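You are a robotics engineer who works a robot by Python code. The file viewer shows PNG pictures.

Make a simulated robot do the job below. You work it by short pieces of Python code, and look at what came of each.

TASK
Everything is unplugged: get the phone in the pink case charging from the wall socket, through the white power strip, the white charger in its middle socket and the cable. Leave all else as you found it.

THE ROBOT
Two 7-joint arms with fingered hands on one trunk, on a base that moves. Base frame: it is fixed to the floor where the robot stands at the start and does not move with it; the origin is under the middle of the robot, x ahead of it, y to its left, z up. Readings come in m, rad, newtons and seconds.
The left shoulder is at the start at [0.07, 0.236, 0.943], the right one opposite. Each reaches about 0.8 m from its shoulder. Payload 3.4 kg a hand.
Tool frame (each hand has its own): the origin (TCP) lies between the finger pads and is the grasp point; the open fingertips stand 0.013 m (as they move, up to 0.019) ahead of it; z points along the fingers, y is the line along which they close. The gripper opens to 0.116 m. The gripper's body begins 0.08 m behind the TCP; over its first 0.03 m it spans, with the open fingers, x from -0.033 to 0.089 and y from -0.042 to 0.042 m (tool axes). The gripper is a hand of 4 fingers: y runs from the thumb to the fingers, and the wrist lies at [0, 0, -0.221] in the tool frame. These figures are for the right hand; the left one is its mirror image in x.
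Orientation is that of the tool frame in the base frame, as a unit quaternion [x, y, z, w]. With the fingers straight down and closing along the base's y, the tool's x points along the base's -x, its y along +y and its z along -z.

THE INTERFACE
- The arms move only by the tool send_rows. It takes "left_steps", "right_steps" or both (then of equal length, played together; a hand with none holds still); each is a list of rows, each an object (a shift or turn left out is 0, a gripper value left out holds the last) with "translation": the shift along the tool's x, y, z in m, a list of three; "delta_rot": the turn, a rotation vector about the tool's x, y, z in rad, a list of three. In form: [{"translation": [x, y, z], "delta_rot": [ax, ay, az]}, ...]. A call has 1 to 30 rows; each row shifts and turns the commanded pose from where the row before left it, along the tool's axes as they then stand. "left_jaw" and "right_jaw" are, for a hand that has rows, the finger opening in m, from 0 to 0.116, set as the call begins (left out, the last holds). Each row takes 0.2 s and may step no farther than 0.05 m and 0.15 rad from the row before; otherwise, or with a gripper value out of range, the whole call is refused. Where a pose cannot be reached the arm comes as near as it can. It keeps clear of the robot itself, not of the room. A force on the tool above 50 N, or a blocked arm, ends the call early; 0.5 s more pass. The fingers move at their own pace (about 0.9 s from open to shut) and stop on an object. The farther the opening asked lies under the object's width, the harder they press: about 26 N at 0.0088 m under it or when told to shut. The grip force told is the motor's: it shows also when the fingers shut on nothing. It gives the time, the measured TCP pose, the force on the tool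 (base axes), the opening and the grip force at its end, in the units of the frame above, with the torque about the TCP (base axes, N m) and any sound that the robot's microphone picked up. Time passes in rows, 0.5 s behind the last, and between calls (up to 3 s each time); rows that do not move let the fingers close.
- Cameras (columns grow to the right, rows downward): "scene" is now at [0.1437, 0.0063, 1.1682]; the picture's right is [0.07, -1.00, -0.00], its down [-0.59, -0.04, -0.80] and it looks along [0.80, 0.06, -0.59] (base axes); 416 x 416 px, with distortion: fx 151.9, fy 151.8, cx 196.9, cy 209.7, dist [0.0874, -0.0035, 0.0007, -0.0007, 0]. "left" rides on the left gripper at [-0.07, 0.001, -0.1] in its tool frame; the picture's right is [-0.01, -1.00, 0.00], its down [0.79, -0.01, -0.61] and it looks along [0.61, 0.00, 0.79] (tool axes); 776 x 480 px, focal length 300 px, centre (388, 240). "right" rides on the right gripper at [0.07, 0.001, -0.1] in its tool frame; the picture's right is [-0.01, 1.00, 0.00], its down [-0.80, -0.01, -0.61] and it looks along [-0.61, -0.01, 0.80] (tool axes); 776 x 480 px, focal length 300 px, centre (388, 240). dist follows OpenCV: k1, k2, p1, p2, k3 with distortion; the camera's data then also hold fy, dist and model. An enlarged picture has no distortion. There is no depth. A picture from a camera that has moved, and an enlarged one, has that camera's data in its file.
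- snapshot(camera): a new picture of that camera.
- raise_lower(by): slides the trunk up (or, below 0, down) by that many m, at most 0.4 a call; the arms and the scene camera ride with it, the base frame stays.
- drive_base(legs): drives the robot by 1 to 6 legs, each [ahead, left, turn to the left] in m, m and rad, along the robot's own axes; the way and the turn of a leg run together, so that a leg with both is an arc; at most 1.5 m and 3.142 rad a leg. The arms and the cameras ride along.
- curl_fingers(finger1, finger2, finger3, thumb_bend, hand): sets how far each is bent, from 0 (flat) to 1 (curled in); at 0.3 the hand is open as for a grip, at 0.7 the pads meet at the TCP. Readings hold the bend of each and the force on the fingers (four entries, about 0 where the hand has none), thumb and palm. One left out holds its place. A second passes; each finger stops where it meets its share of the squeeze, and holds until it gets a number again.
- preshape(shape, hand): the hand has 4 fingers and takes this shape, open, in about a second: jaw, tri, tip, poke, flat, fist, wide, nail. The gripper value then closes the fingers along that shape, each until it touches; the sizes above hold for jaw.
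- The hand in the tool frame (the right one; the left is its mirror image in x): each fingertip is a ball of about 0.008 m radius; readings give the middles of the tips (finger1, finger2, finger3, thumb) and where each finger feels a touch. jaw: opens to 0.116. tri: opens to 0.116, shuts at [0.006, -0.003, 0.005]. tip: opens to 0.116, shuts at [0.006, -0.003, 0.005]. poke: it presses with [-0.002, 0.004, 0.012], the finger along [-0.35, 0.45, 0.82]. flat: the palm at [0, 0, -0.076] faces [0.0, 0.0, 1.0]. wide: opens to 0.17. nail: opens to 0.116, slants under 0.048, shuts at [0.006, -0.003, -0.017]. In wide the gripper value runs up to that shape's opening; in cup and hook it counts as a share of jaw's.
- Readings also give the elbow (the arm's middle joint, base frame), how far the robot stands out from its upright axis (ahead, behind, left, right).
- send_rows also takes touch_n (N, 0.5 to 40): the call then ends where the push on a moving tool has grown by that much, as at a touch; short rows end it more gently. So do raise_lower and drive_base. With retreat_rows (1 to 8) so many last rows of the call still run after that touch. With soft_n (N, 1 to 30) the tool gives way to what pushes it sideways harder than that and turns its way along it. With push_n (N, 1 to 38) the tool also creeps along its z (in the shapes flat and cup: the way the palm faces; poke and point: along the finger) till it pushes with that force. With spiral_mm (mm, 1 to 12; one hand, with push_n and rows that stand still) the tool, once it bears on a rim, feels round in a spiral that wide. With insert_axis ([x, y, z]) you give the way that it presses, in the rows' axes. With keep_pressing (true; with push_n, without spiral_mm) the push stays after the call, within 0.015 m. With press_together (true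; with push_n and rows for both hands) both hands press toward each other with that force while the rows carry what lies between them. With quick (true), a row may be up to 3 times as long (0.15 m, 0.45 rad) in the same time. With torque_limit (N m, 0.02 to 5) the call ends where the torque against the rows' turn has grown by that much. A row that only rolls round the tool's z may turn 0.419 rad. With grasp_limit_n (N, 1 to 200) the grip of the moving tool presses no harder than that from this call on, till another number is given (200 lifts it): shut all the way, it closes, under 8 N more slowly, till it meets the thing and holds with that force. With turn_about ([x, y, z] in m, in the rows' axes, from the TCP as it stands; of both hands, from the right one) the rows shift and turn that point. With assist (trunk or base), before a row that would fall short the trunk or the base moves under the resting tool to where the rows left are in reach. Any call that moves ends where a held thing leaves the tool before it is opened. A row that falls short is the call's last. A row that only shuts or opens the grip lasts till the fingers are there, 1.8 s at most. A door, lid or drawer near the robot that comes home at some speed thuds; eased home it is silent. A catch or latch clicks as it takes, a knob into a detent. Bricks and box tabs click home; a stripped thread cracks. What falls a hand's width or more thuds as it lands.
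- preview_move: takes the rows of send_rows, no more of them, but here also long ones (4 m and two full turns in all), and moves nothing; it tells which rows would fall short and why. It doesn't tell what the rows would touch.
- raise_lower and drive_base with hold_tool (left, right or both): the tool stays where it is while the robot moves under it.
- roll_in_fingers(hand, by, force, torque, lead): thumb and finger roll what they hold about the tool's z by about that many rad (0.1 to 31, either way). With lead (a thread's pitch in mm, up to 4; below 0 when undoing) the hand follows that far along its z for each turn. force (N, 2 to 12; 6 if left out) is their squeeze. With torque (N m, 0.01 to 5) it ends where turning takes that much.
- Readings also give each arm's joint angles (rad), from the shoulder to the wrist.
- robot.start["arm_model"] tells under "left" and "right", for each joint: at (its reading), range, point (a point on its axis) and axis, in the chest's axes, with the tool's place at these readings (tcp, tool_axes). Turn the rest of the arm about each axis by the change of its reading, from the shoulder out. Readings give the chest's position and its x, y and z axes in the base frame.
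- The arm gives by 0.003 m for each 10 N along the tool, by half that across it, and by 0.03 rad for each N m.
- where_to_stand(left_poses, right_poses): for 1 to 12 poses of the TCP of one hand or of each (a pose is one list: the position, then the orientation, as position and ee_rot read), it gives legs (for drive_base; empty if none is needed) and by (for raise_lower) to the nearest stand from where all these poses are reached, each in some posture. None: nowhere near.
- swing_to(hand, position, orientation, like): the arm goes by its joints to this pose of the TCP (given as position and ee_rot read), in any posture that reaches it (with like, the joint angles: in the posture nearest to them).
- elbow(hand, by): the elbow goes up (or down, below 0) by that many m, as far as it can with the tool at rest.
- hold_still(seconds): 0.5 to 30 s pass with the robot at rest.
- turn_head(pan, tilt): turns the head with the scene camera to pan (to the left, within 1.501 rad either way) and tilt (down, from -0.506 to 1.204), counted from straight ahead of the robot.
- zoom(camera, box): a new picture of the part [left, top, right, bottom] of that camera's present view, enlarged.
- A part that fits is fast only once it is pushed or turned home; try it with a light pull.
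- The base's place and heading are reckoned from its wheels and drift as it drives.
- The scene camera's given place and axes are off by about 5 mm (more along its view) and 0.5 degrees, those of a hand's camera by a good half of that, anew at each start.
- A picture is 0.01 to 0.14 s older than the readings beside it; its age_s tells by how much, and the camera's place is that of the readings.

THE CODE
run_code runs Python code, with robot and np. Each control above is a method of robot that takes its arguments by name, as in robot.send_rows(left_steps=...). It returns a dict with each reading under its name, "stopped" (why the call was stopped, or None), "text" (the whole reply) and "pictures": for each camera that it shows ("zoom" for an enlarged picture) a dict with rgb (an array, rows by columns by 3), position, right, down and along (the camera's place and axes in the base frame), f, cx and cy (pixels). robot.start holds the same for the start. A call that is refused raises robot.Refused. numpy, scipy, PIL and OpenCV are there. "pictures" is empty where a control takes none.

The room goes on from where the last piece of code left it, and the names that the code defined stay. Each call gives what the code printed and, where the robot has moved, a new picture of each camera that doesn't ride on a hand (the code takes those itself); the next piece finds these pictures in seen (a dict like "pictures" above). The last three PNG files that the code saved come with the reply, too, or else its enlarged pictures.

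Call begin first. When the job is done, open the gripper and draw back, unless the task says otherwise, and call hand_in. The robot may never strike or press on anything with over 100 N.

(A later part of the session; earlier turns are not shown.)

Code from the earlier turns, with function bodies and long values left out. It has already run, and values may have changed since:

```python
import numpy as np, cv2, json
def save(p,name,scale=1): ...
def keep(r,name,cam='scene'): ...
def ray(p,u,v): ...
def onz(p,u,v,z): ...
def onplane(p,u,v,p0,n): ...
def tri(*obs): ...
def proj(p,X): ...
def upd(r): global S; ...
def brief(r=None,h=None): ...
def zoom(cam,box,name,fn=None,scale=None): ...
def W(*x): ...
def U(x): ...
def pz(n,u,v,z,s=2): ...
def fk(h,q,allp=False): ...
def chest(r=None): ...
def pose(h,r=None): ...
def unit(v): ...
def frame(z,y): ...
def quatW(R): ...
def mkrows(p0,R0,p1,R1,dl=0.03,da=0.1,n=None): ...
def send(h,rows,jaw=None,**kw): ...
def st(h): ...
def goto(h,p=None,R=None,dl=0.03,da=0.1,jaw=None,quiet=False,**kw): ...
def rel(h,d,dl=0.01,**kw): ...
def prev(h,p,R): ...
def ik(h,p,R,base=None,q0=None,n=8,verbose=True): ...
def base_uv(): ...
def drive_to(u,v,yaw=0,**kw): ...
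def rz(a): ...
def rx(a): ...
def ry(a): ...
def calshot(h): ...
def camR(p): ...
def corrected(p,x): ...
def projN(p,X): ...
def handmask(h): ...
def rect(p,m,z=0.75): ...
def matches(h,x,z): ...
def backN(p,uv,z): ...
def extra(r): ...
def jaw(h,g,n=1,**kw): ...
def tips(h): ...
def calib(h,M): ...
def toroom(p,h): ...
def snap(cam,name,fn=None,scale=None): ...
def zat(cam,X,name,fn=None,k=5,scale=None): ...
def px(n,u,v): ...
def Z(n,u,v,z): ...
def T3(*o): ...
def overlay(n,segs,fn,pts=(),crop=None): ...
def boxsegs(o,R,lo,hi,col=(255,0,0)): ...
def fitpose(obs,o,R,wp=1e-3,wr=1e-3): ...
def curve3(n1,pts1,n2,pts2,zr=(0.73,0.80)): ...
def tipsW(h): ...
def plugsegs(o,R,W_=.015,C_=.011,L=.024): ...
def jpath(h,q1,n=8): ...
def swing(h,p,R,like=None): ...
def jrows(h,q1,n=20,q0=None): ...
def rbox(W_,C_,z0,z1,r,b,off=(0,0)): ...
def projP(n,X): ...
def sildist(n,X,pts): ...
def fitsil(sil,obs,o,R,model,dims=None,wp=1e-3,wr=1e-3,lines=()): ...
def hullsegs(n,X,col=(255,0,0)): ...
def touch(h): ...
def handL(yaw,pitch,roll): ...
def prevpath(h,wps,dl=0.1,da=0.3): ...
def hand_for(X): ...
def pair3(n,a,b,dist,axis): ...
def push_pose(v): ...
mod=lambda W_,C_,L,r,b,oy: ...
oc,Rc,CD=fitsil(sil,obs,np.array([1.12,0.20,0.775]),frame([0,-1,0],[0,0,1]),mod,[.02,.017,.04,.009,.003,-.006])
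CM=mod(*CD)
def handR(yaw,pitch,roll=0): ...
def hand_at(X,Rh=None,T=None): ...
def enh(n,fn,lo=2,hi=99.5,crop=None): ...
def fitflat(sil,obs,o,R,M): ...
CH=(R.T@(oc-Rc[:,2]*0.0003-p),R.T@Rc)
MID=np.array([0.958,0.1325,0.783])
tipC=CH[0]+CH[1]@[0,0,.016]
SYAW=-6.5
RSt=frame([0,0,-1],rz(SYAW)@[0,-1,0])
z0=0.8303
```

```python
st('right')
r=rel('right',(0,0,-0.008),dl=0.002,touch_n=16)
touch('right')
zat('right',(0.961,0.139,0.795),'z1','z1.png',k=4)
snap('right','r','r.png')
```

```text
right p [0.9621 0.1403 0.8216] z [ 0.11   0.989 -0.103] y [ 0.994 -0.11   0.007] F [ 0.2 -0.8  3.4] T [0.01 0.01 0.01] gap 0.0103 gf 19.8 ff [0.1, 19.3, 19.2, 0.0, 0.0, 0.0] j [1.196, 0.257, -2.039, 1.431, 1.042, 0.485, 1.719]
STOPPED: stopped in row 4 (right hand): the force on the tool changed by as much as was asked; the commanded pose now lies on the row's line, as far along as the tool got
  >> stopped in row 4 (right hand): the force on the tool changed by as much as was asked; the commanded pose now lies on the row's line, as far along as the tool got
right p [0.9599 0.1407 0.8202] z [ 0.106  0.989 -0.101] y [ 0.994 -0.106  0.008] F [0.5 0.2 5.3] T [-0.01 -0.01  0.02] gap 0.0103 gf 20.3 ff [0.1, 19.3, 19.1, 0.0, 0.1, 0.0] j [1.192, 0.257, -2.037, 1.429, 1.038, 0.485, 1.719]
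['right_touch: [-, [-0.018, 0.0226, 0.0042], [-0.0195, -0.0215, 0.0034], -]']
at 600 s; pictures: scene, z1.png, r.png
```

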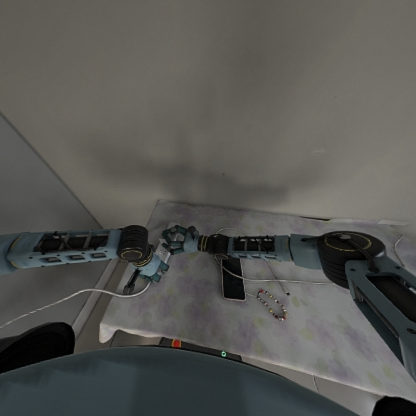

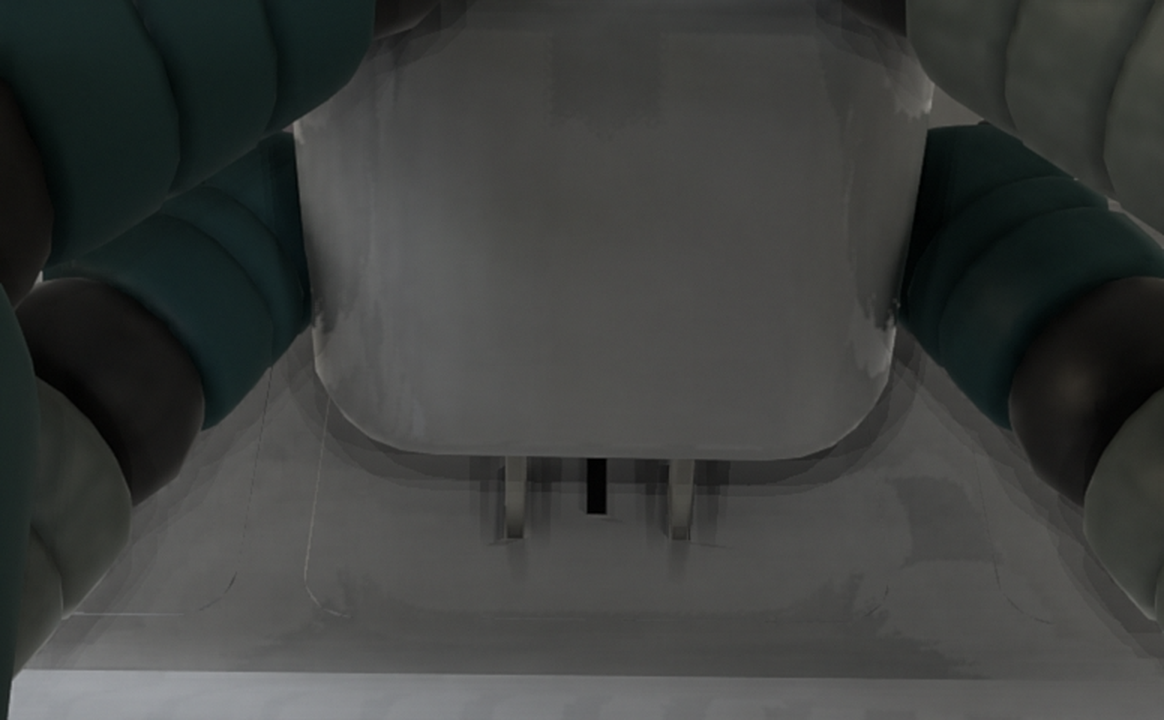

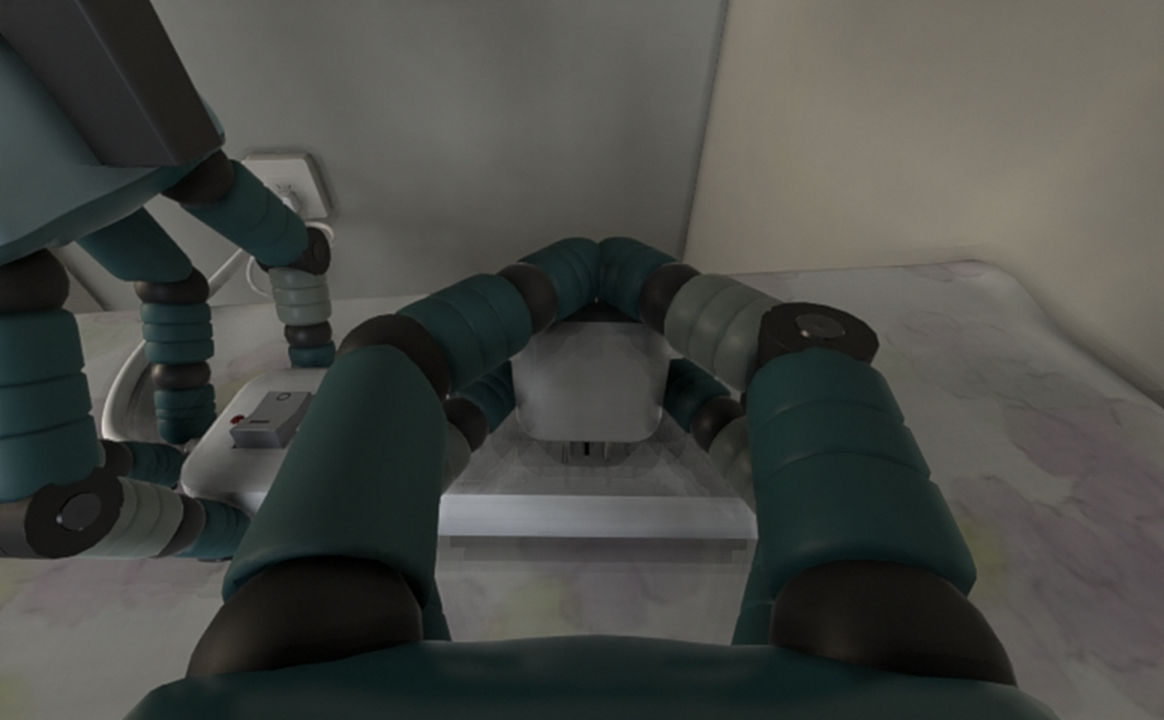

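```python
print(CD); print(CM if np.size(CM)<30 else np.shape(CM)); print(CH); print(tipC); print(SYAW, RSt, MID)
zat('scene',(0.961,0.139,0.80),'zs','zs.png',k=8)
```

```text
[ 0.0212  0.0158  0.0408  0.0091  0.0029 -0.0072]
(224, 3)
(array([-0.03 , -0.001,  0.003]), array([[-0.0059, -0.1096, -0.994 ],
       [ 1.    , -0.0036, -0.0055],
       [-0.003 , -0.994 ,  0.1096]]))
[-0.0459 -0.0011  0.0048]
-6.5 [[ 0.9936 -0.1132  0.    ]
 [-0.1132 -0.9936  0.    ]
 [ 0.      0.     -1.    ]] [0.958  0.1325 0.783 ]
at 600 s; pictures: zs.png
```

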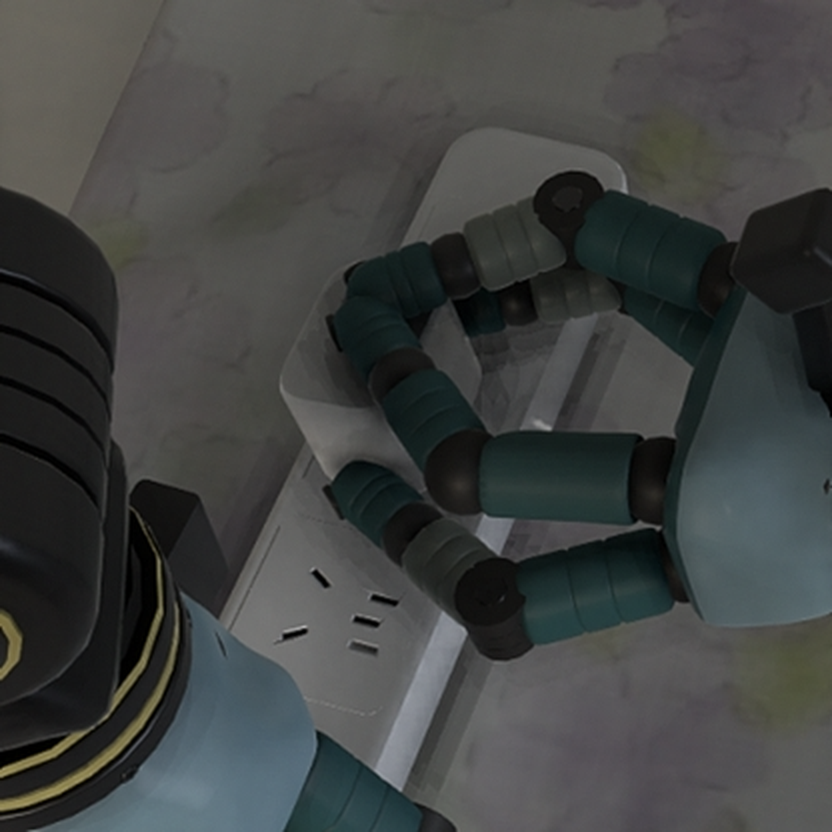

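```python
a=Z('z1',516,538,0.783); b=Z('z1',679,540,0.783); print(a,b,np.linalg.norm(a-b))
mid=pair3('z1',(516,538),(679,540),0.0127,RSt[:,0]); print('mid by pair',mid)
p,R=pose('right')
o0=p+R@CH[0]; R0=R@CH[1]; print(o0,R0)
sil={'z1':[(420,451),(600,458),(760,459),(315,350),(300,180),(895,340),(925,150),(345,415),(865,420)]}
o1,R1,_=fitsil(sil,[],o0,R0,lambda :CM,wp=0.05,wr=0.05)
print(o1,R1)
overlay('z1',hullsegs('z1',o1+CM@R1.T)+boxsegs(o1,R1,[-.0212,-.023,-.0408],[.0212,.0086,0],(0,255,0)),'o1.png')
overlay('r',hullsegs('r',o1+CM@R1.T)+boxsegs(o1,R1,[-.0212,-.023,-.0408],[.0212,.0086,0],(0,255,0)),'o2.png')
overlay('zs',hullsegs('zs',o1+CM@R1.T)+boxsegs(o1,R1,[-.0212,-.023,-.0408],[.0212,.0086,0],(0,255,0)),'o3.png')
```

```text
[0.9553 0.132  0.783 ] [0.9675 0.1305 0.783 ] 0.012281226878366722
mid by pair [0.9618 0.1339 0.7791]
[0.9592 0.1407 0.7901] [[ 0.994  -0.1095  0.0035]
 [-0.1095 -0.994   0.0085]
 [ 0.0026 -0.0089 -1.    ]]
res [ 0.   2.1 -0.3  2.1 -0.8  1.7 -0.8 -2.  -1.3]
sd(2px) [0.0001 0.0004 0.0004 0.0264 0.0079 0.011 ]
[0.9626 0.1394 0.7909] [[ 0.9924 -0.1213 -0.0214]
 [-0.1227 -0.9885 -0.0881]
 [-0.0105  0.0901 -0.9959]]
at 600 s; pictures: o1.png, o2.png, o3.png
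```

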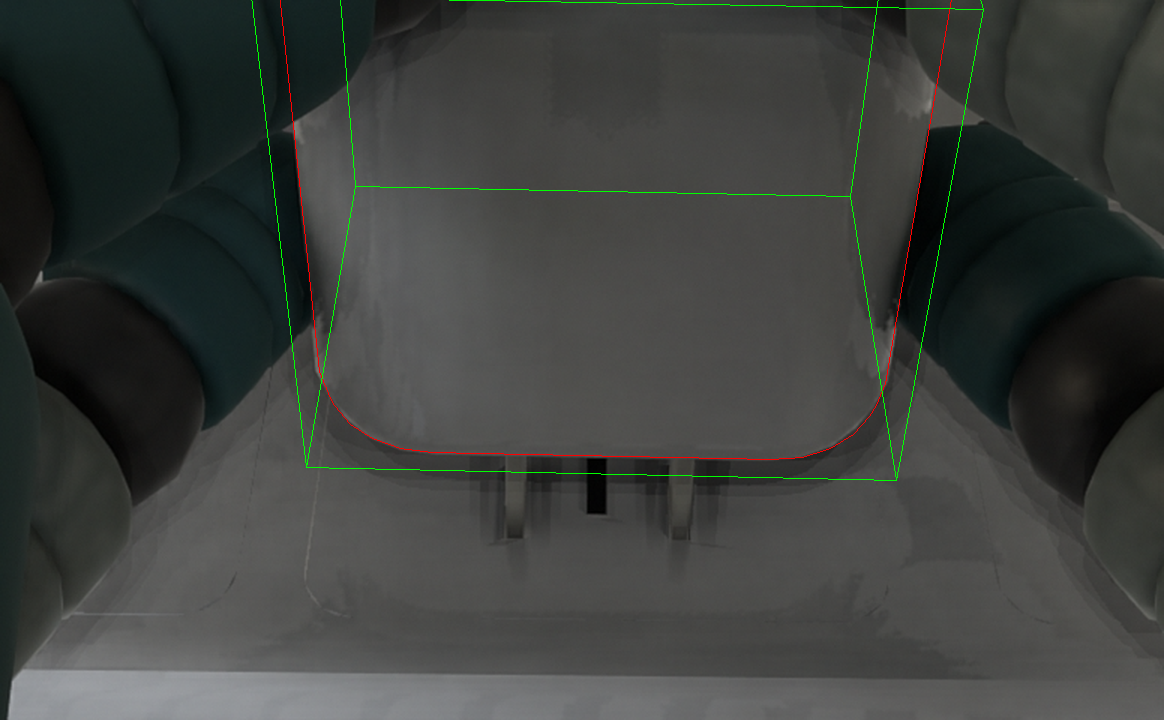

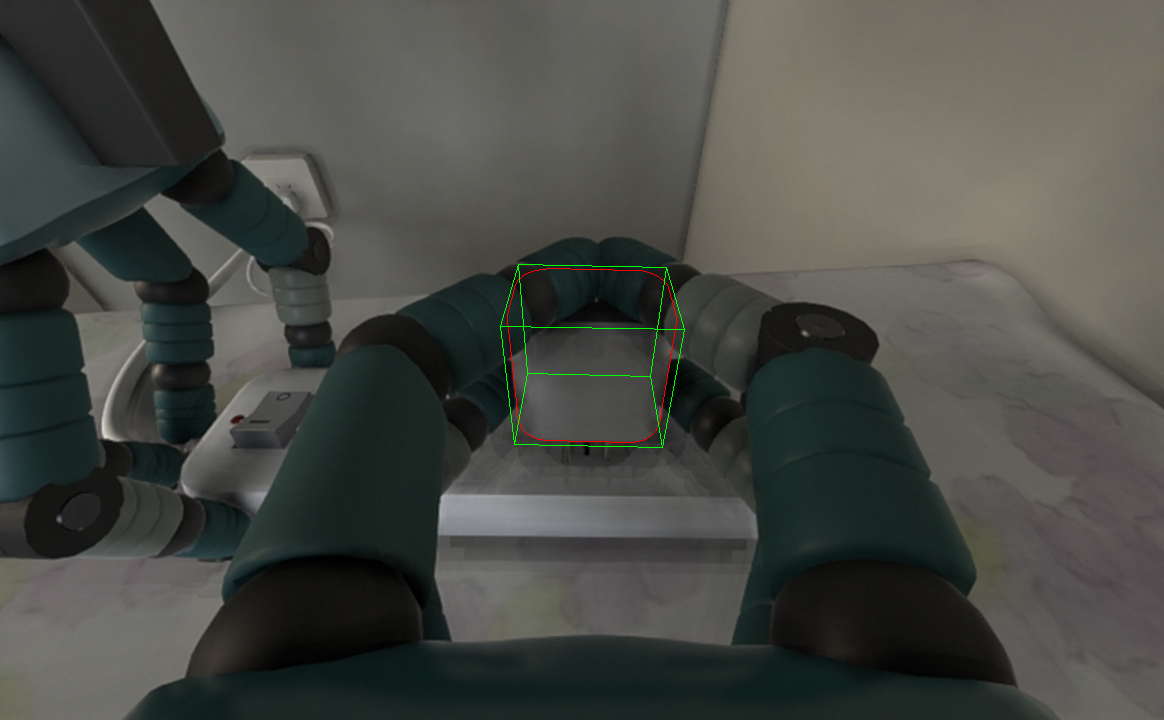

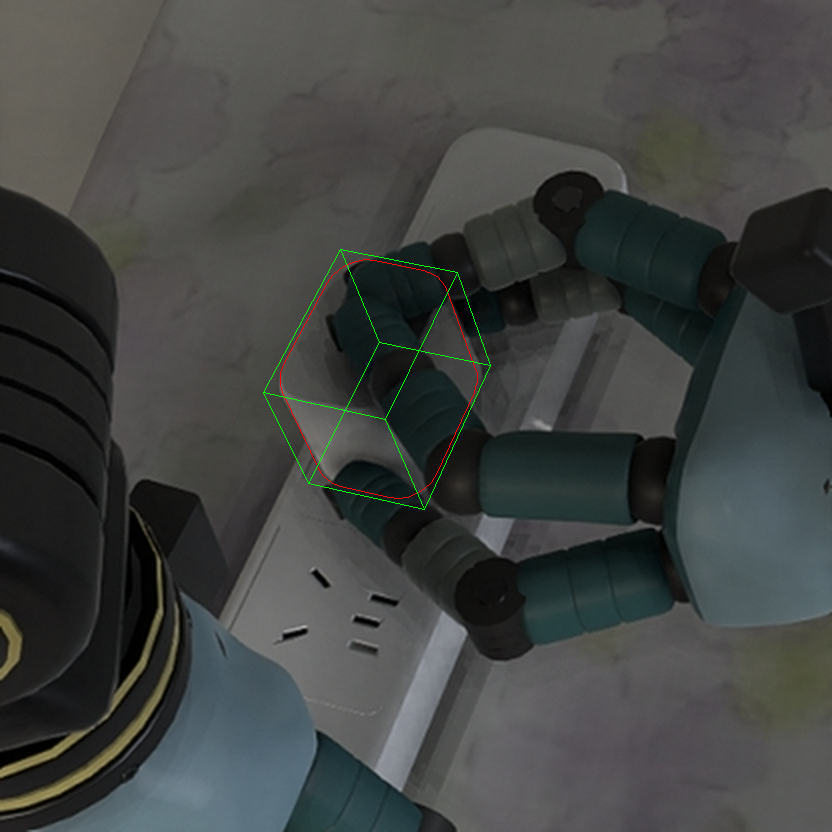

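```python
yS=RSt[:,1]
r=rel('right',yS*0.0015+np.array([0,0,0.0005]),dl=0.001)
zat('right',(0.961,0.139,0.795),'z2','z2.png',k=4)
p,R=pose('right')
ax=(R.T@np.array([0,0,-1.])).tolist()
d=R.T@yS
rows=[{}]*3+[{'translation':(d*s*0.0006).tolist()} for s in [1,-1,-1,1,1,-1,-1,1]]+[{}]*3
try:
    r=send('right',rows,push_n=20,insert_axis=ax)
except robot.Refused as e: print(e)
st('right'); touch('right'); st('left')
zat('right',(0.961,0.139,0.795),'z3','z3.png',k=4)
```

```text
right p [0.9597 0.1394 0.8208] z [ 0.111  0.989 -0.1  ] y [ 0.994 -0.111  0.007] F [1.6 0.4 2.8] T [ 0.04 -0.04 -0.02] gap 0.0103 gf 20.1 ff [0.1, 19.8, 18.4, 0.0, 0.0, 0.0] j [1.192, 0.264, -2.035, 1.436, 1.038, 0.483, 1.716]
right p [0.9602 0.1393 0.8142] z [ 0.109  0.99  -0.094] y [ 0.994 -0.109  0.006] F [-2.6 -0.1 20.1] T [-0.02  0.06 -0.01] gap 0.0103 gf 20.3 ff [0.0, 18.2, 20.7, 0.0, 0.0, 0.0] j [1.175, 0.244, -2.047, 1.393, 1.023, 0.517, 1.733]
['right_touch: [-, [-0.0173, 0.0215, 0.0036], [-0.0188, -0.0217, 0.0036], -]']
left p [0.8345 0.1613 0.7736] z [-0.004  0.01  -1.   ] y [-0.135 -0.991 -0.009] F [-1.7  1.6  2.3] T [0.11 0.2  0.03] gap 0.0126 gf 12.0 ff [0.0, 10.7, 10.3, 0.0, 0.0, 0.1] j [0.99, 1.15, -1.527, 2.388, 1.052, -1.426, -0.443]
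at 603 s; pictures: scene, z2.png, z3.png
```

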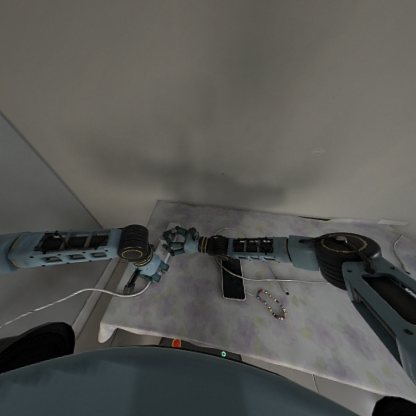

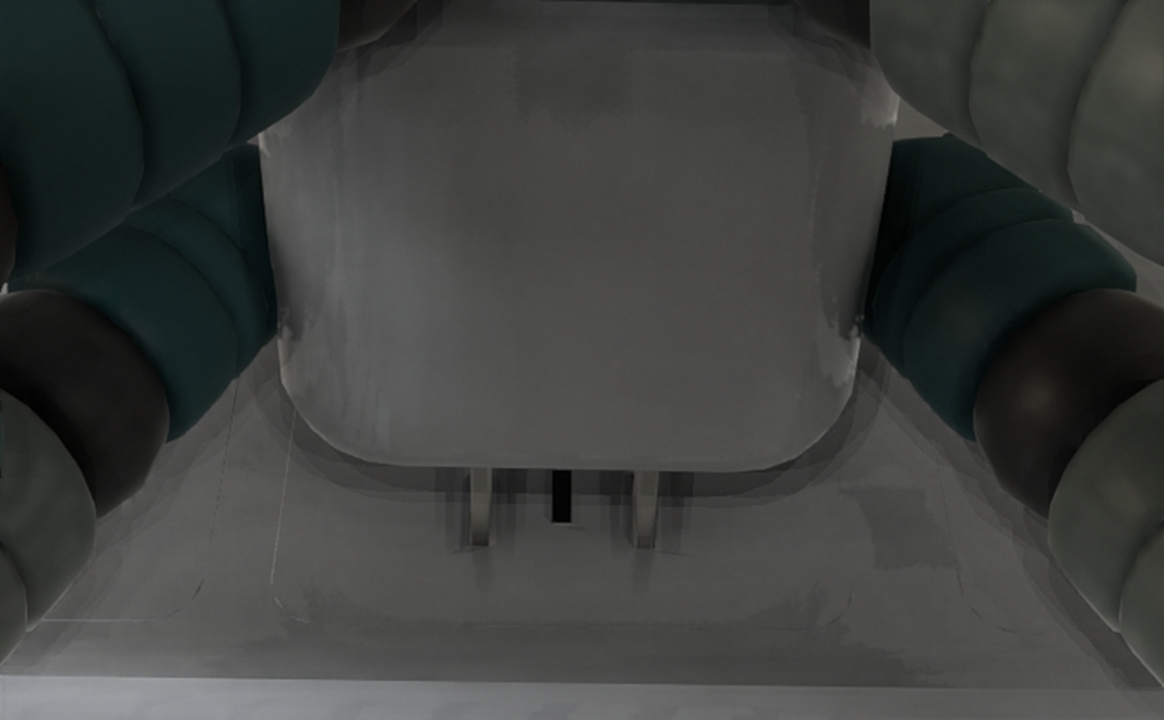

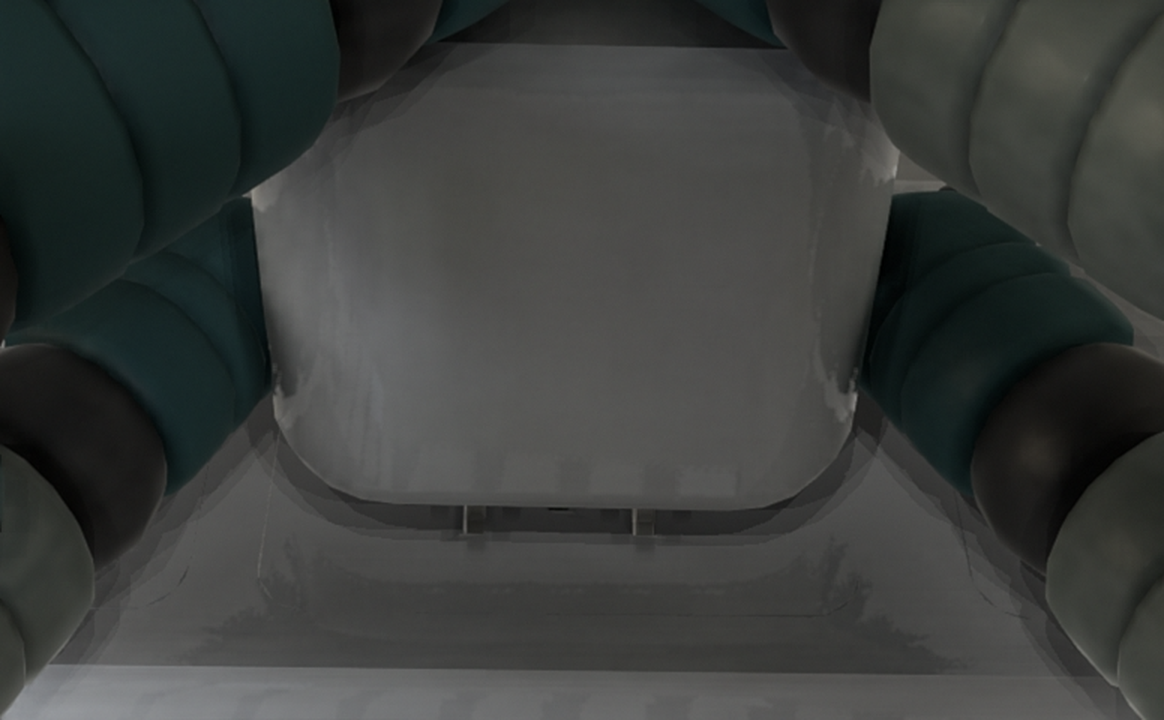

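```python
p,R=pose('right')
ax=(R.T@np.array([0,0,-1.])).tolist()
d=R.T@yS
rows=[{}]*3+[{'translation':(d*s*0.0005).tolist()} for s in [1,1,-1,-1,-1,1,1,1,-1,-1]]+[{}]*3
r=send('right',rows,push_n=25,insert_axis=ax)
st('right'); touch('right'); st('left')
zat('right',(0.961,0.139,0.795),'z3','z3.png',k=4)
snap('right','r','r.png')
```

```text
right p [0.9596 0.1401 0.8122] z [ 0.105  0.99  -0.09 ] y [ 0.994 -0.105  0.007] F [-2.9 -1.1 25.4] T [-0.04  0.01  0.  ] gap 0.0103 gf 19.5 ff [0.0, 18.1, 20.9, 0.0, 0.1, 0.0] j [1.173, 0.243, -2.049, 1.388, 1.018, 0.52, 1.737]
['right_touch: [-, [-0.0179, 0.0216, 0.0035], [-0.0192, -0.0222, 0.0045], -]']
left p [0.8344 0.1613 0.7736] z [-0.004  0.01  -1.   ] y [-0.135 -0.991 -0.009] F [-0.2  1.1  2.2] T [0.05 0.16 0.  ] gap 0.0126 gf 12.2 ff [0.0, 10.6, 10.6, 0.0, 0.1, 0.0] j [0.99, 1.15, -1.527, 2.388, 1.051, -1.426, -0.443]
at 607 s; pictures: scene, z3.png, r.png
```

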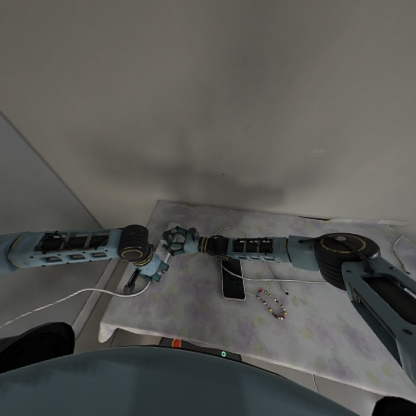

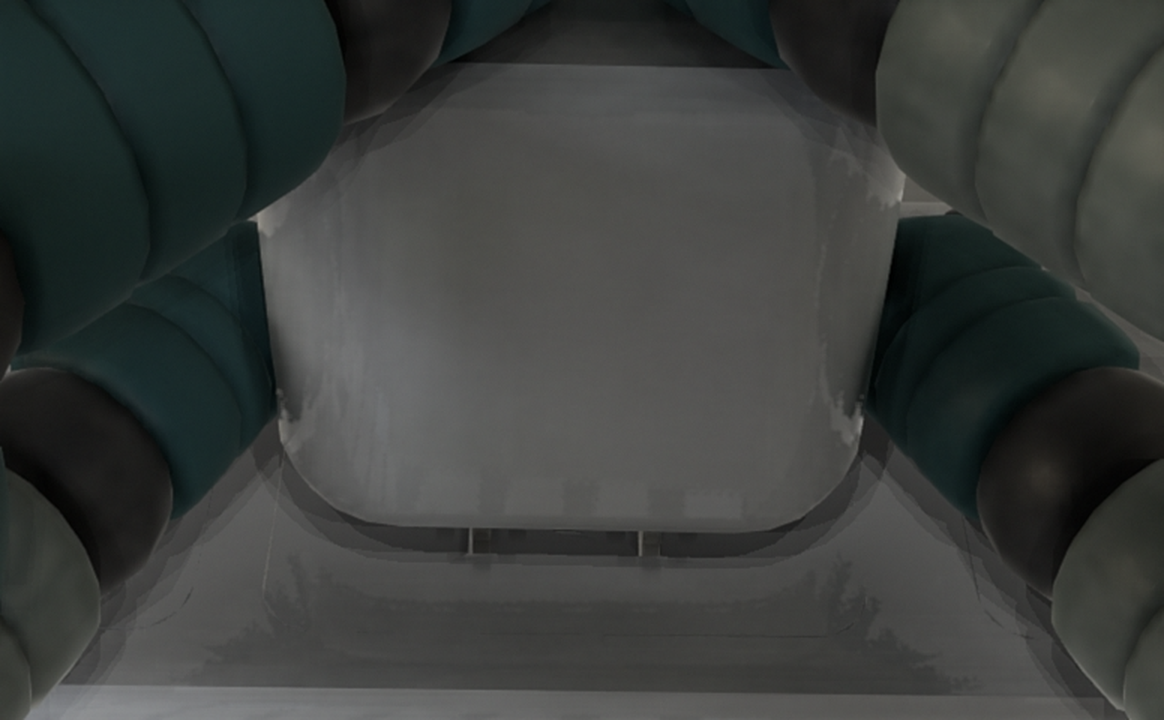

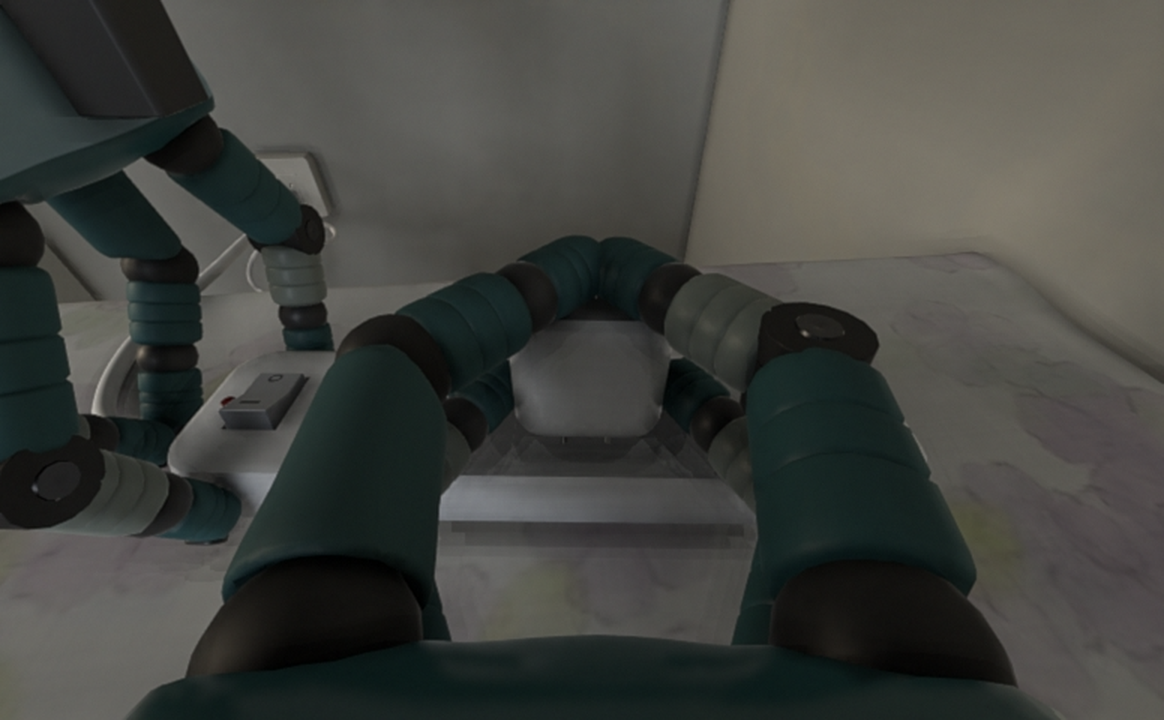

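```python
st('right')
r=rel('right',(0,0,0.002),dl=0.002)
r=jaw('right',0.07,4)
p,R=pose('right')
goto('right',p+yS*0.06+np.array([0,0,0.005]),handR(83.5,5),dl=0.015)
snap('right','r','r.png')
zat('right',(0.961,0.139,0.80),'z3','z3.png',k=5)
```

```text
right p [0.9596 0.1401 0.8122] z [ 0.105  0.99  -0.09 ] y [ 0.994 -0.105  0.007] F [-2.9 -1.1 25.4] T [-0.04  0.01  0.  ] gap 0.0103 gf 19.5 ff [0.0, 18.1, 20.9, 0.0, 0.1, 0.0] j [1.173, 0.243, -2.049, 1.388, 1.018, 0.52, 1.737]
right p [0.9595 0.14   0.8124] z [ 0.11   0.99  -0.093] y [ 0.994 -0.11   0.007] F [-0.6 -0.  18.8] T [-0.    0.01  0.02] gap 0.0103 gf 19.9 ff [0.0, 18.7, 20.0, 0.0, 0.1, 0.1] j [1.171, 0.246, -2.044, 1.395, 1.018, 0.513, 1.733]
right p [0.9529 0.0781 0.8126] z [ 0.106  0.989 -0.1  ] y [ 0.994 -0.107 -0.005] F [ 0.2 -0.2 -0.2] T [ 0.    0.03 -0.02] gap 0.0708 gf 0.0 ff [0.1, 0.0, 0.0, 0.1, 0.1, 0.0] j [1.208, 0.438, -2.087, 1.559, 0.967, 0.548, 1.735]
   err [ 0.0004 -0.0021 -0.0074] [-0.012  0.007  0.006]
at 612 s; pictures: scene, r.png, z3.png
```

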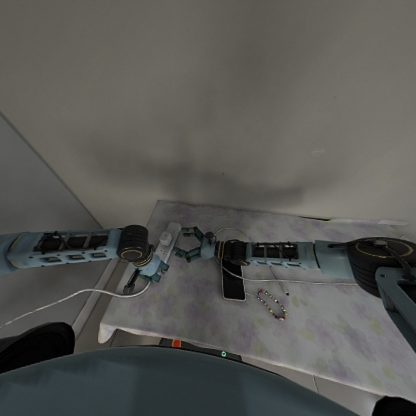

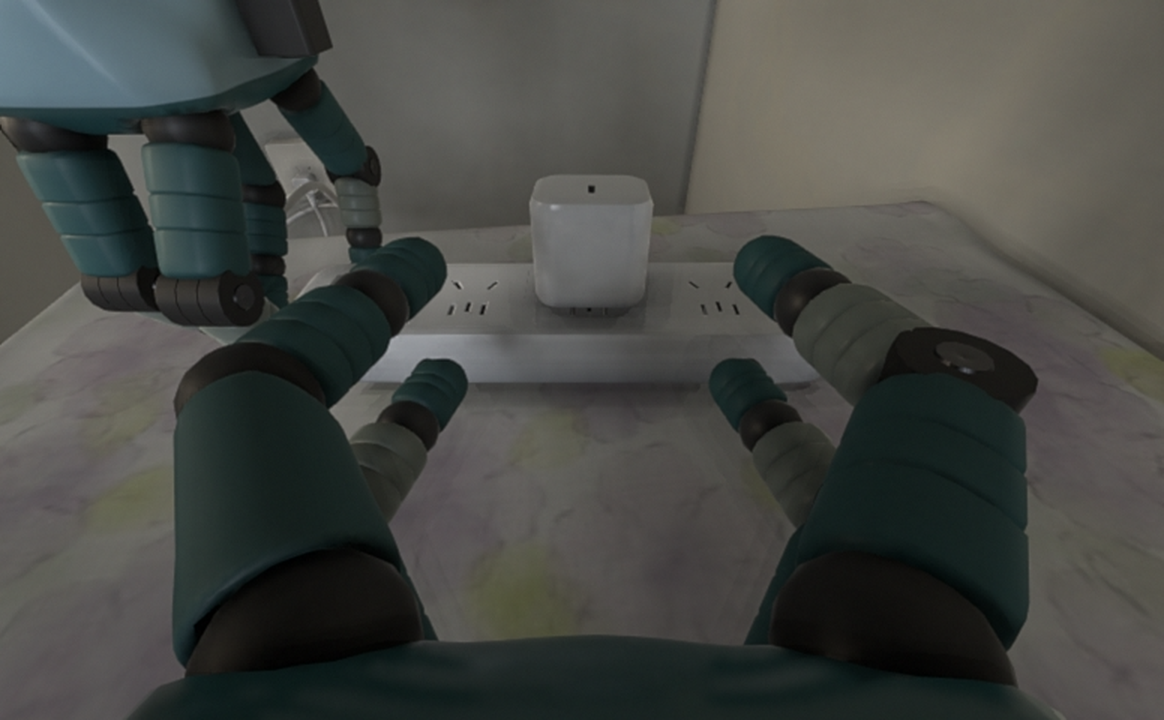

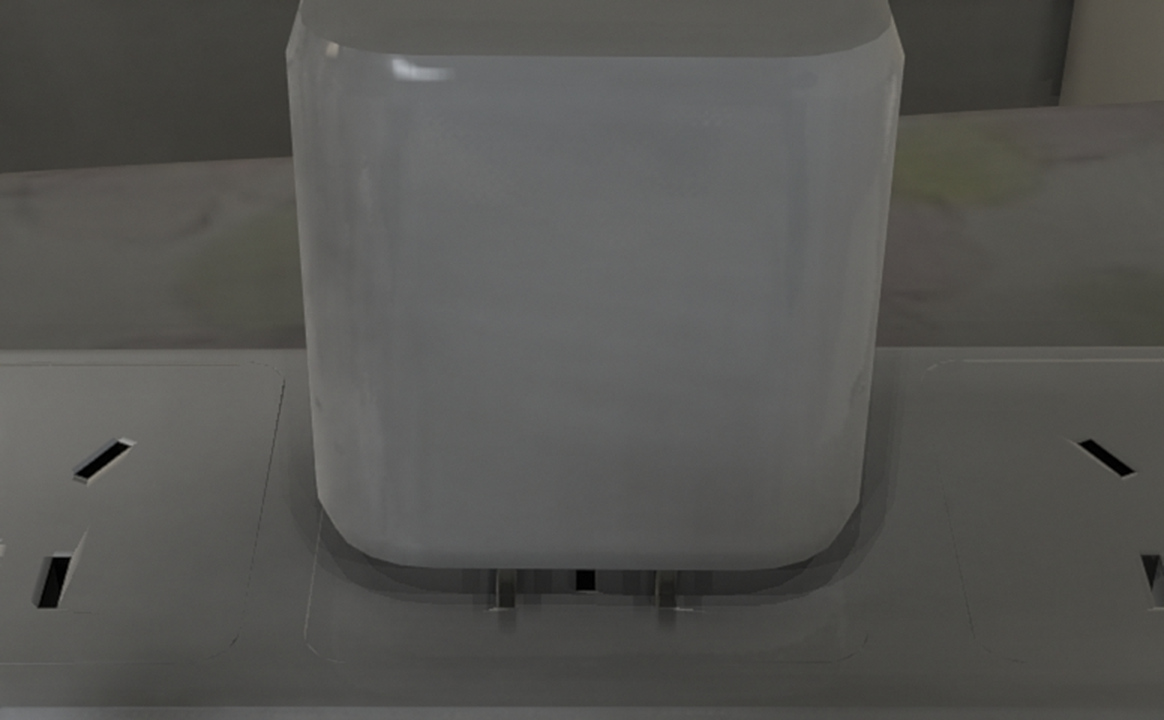

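```python
zat('right',(0.961,0.143,0.82),'z4','z4.png',k=5)
zat('scene',(0.961,0.139,0.80),'zs','zs.png',k=8)
a=Z('z3',506,607,0.783); b=Z('z3',668,607,0.783); print(a,b,np.linalg.norm(a-b))
print(pair3('z3',(48,607),(1165,607),0.0,RSt[:,0]))
```

```text
[0.9542 0.1318 0.783 ] [0.9667 0.1303 0.783 ] 0.012634260499306835
[ 0.943  -0.008   0.8901]
at 612 s; pictures: z4.png, zs.png
```

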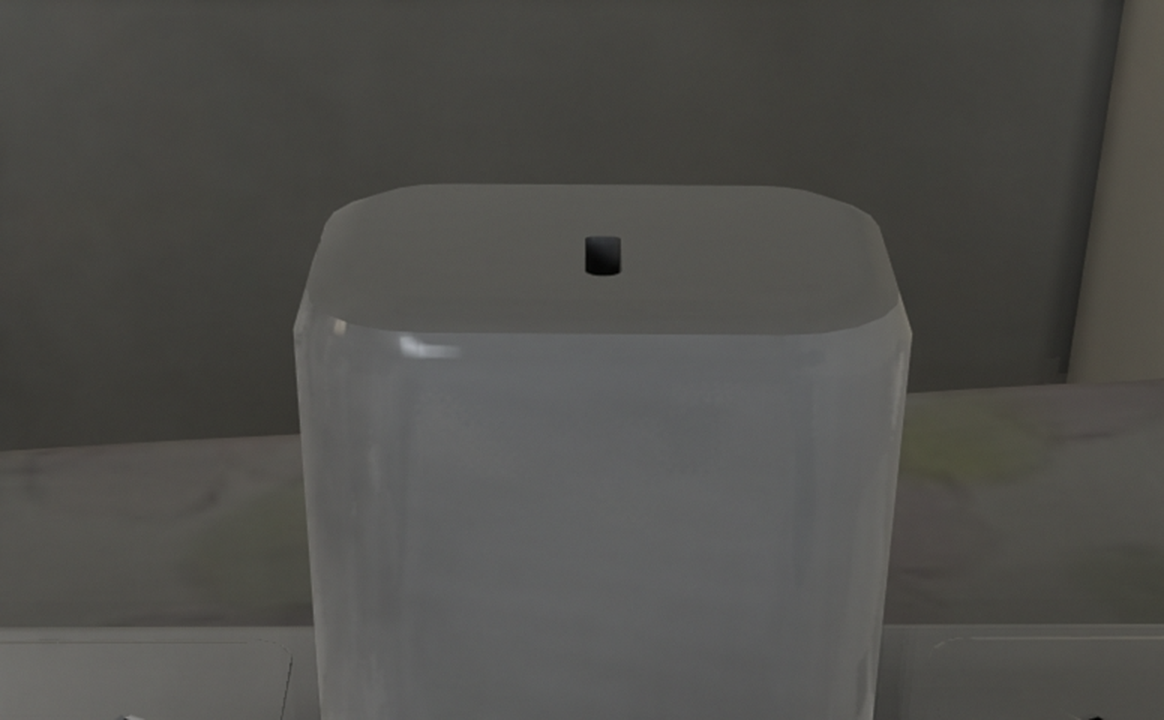

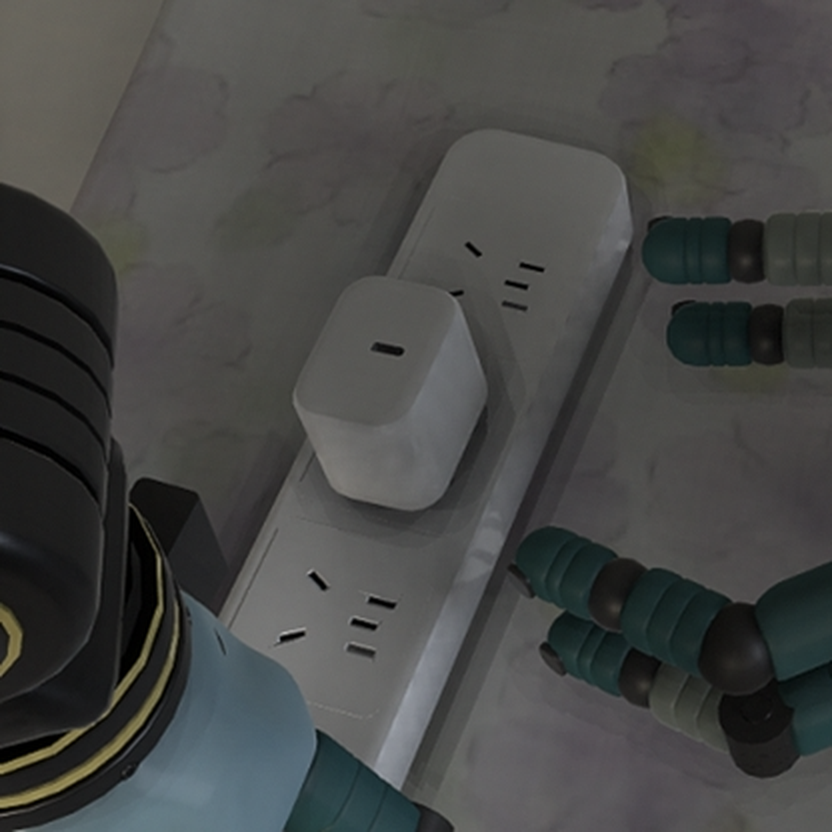

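```python
sil={'z3':[(410,567),(590,569),(770,567),(318,495),(860,500),(288,62),(903,65),(303,290),(881,290)],
     'z4':[(430,184),(600,185),(780,187),(294,332),(912,336),(322,228),(880,228)]}
o1,R1,d1=fitsil(sil,[],np.array([0.9608,0.1345,0.788]),RSt,lambda :CM,wp=0.02,wr=0.02)
print(o1,R1)
pr=onplane(*px('z4',603,256),o1+R1@[0,0,-0.0408],R1[:,2]); print('port',pr,R1.T@(pr-o1))
for uv in [(603,236),(603,276),(585,256),(621,256)]: print(R1.T@(onplane(*px('z4',*uv),o1+R1@[0,0,-0.0408],R1[:,2])-o1))
overlay('z4',hullsegs('z4',o1+CM@R1.T),'o1.png')
overlay('zs',hullsegs('zs',o1+CM@R1.T),'o3.png')
```

```text
res [ 0.8  0.4 -0.8  1.3  1.4 -0.9 -1.   1.   0.5  1.7  1.   0.4  0.1 -0.
 -2.7 -1.8]
sd(2px) [0.0001 0.0006 0.0004 0.0179 0.0035 0.0096]
[0.9614 0.1377 0.7862] [[ 0.993  -0.117  -0.018 ]
 [-0.1178 -0.9915 -0.0546]
 [-0.0115  0.0563 -0.9983]]
port [0.9628 0.1453 0.8266] [ 0.     -0.0054 -0.0408]
[ 0.0001 -0.0095 -0.0408]
[-0.     -0.0015 -0.0408]
[-0.0012 -0.0054 -0.0408]
[ 0.0013 -0.0054 -0.0408]
at 612 s; pictures: o1.png, o3.png
```

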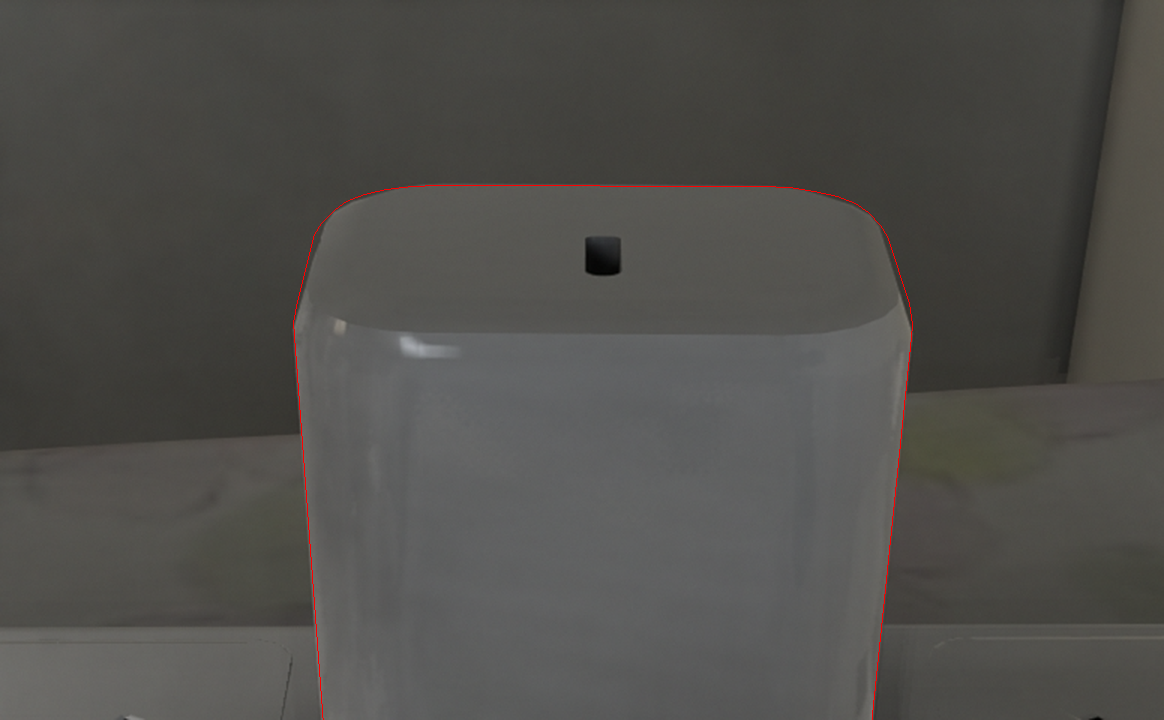

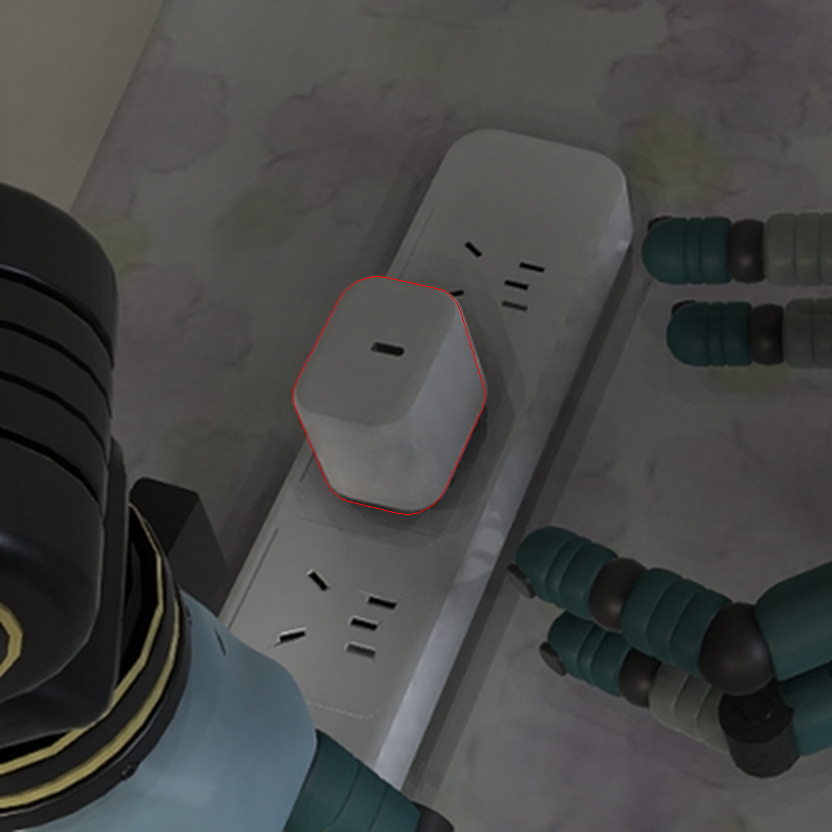

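```python
Rp=handR(83.5,40)
Tl=np.array([-0.019,0,0.005])
X=np.array([0.9620,0.1380,0.8266+0.008+0.012])
pp=hand_at(X,Rp,Tl); print(pp)
p,R=pose('right')
w1=p+np.array([0,0,0.06])
prevpath('right',[(w1,handR(83.5,20)),(pp,Rp)])
ik('right',pp,Rp,n=1)
```

```text
[0.9629 0.1463 0.8644]
3 every row is in reach
  margin 0.62 [ 0.95  0.22 -1.28  1.65  1.13 -0.86  1.36] elbow [ 0.84 -0.31  0.98]
at 612 s; pictures: scene
```

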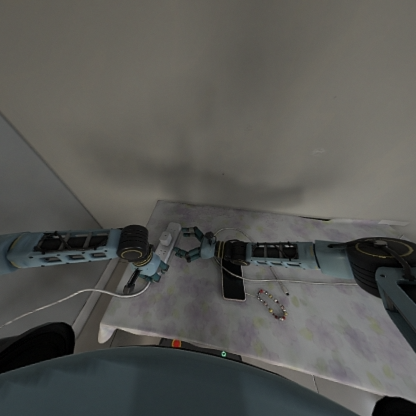

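```python
goto('right',w1,handR(83.5,20),dl=0.02)
jaw('right',0.0,5,grasp_limit_n=25)
goto('right',pp,Rp,dl=0.02)
print(np.round(tipsW('right'),4))
snap('right','r','r.png')
zat('scene',(0.961,0.139,0.82),'zs','zs.png',k=8)
```

```text
right p [0.9521 0.0789 0.8721] z [ 0.118  0.932 -0.344] y [ 0.992 -0.123  0.007] F [ 1.1 -0.4  0.4] T [0.   0.03 0.03] gap 0.0707 gf 0.0 ff [0.1, 0.1, 0.1, 0.1, 0.0, 0.0] j [1.435, 0.546, -2.004, 1.871, 1.082, 0.087, 1.759]
   err [-0.0008  0.0009 -0.0005] [-0.003 -0.007 -0.01 ]
right p [0.963  0.1479 0.8645] z [ 0.082  0.764 -0.64 ] y [ 0.994 -0.113 -0.008] F [ 0.4  0.5 -0.7] T [-0.03 -0.02  0.  ] gap 0.0 gf 25.7 ff [0.0, 0.0, 0.0, 0.0, 0.1, 0.0] j [1.974, -0.08, -2.391, 1.655, 1.405, 0.145, 2.168]
   err [0.     0.0015 0.0001] [0.005 0.008 0.   ]
[[0.9719 0.1629 0.8766]
 [0.9664 0.1383 0.8477]
 [0.9573 0.1396 0.8477]
 [0.9628 0.1623 0.8768]]
at 618 s; pictures: scene, r.png, zs.png
```

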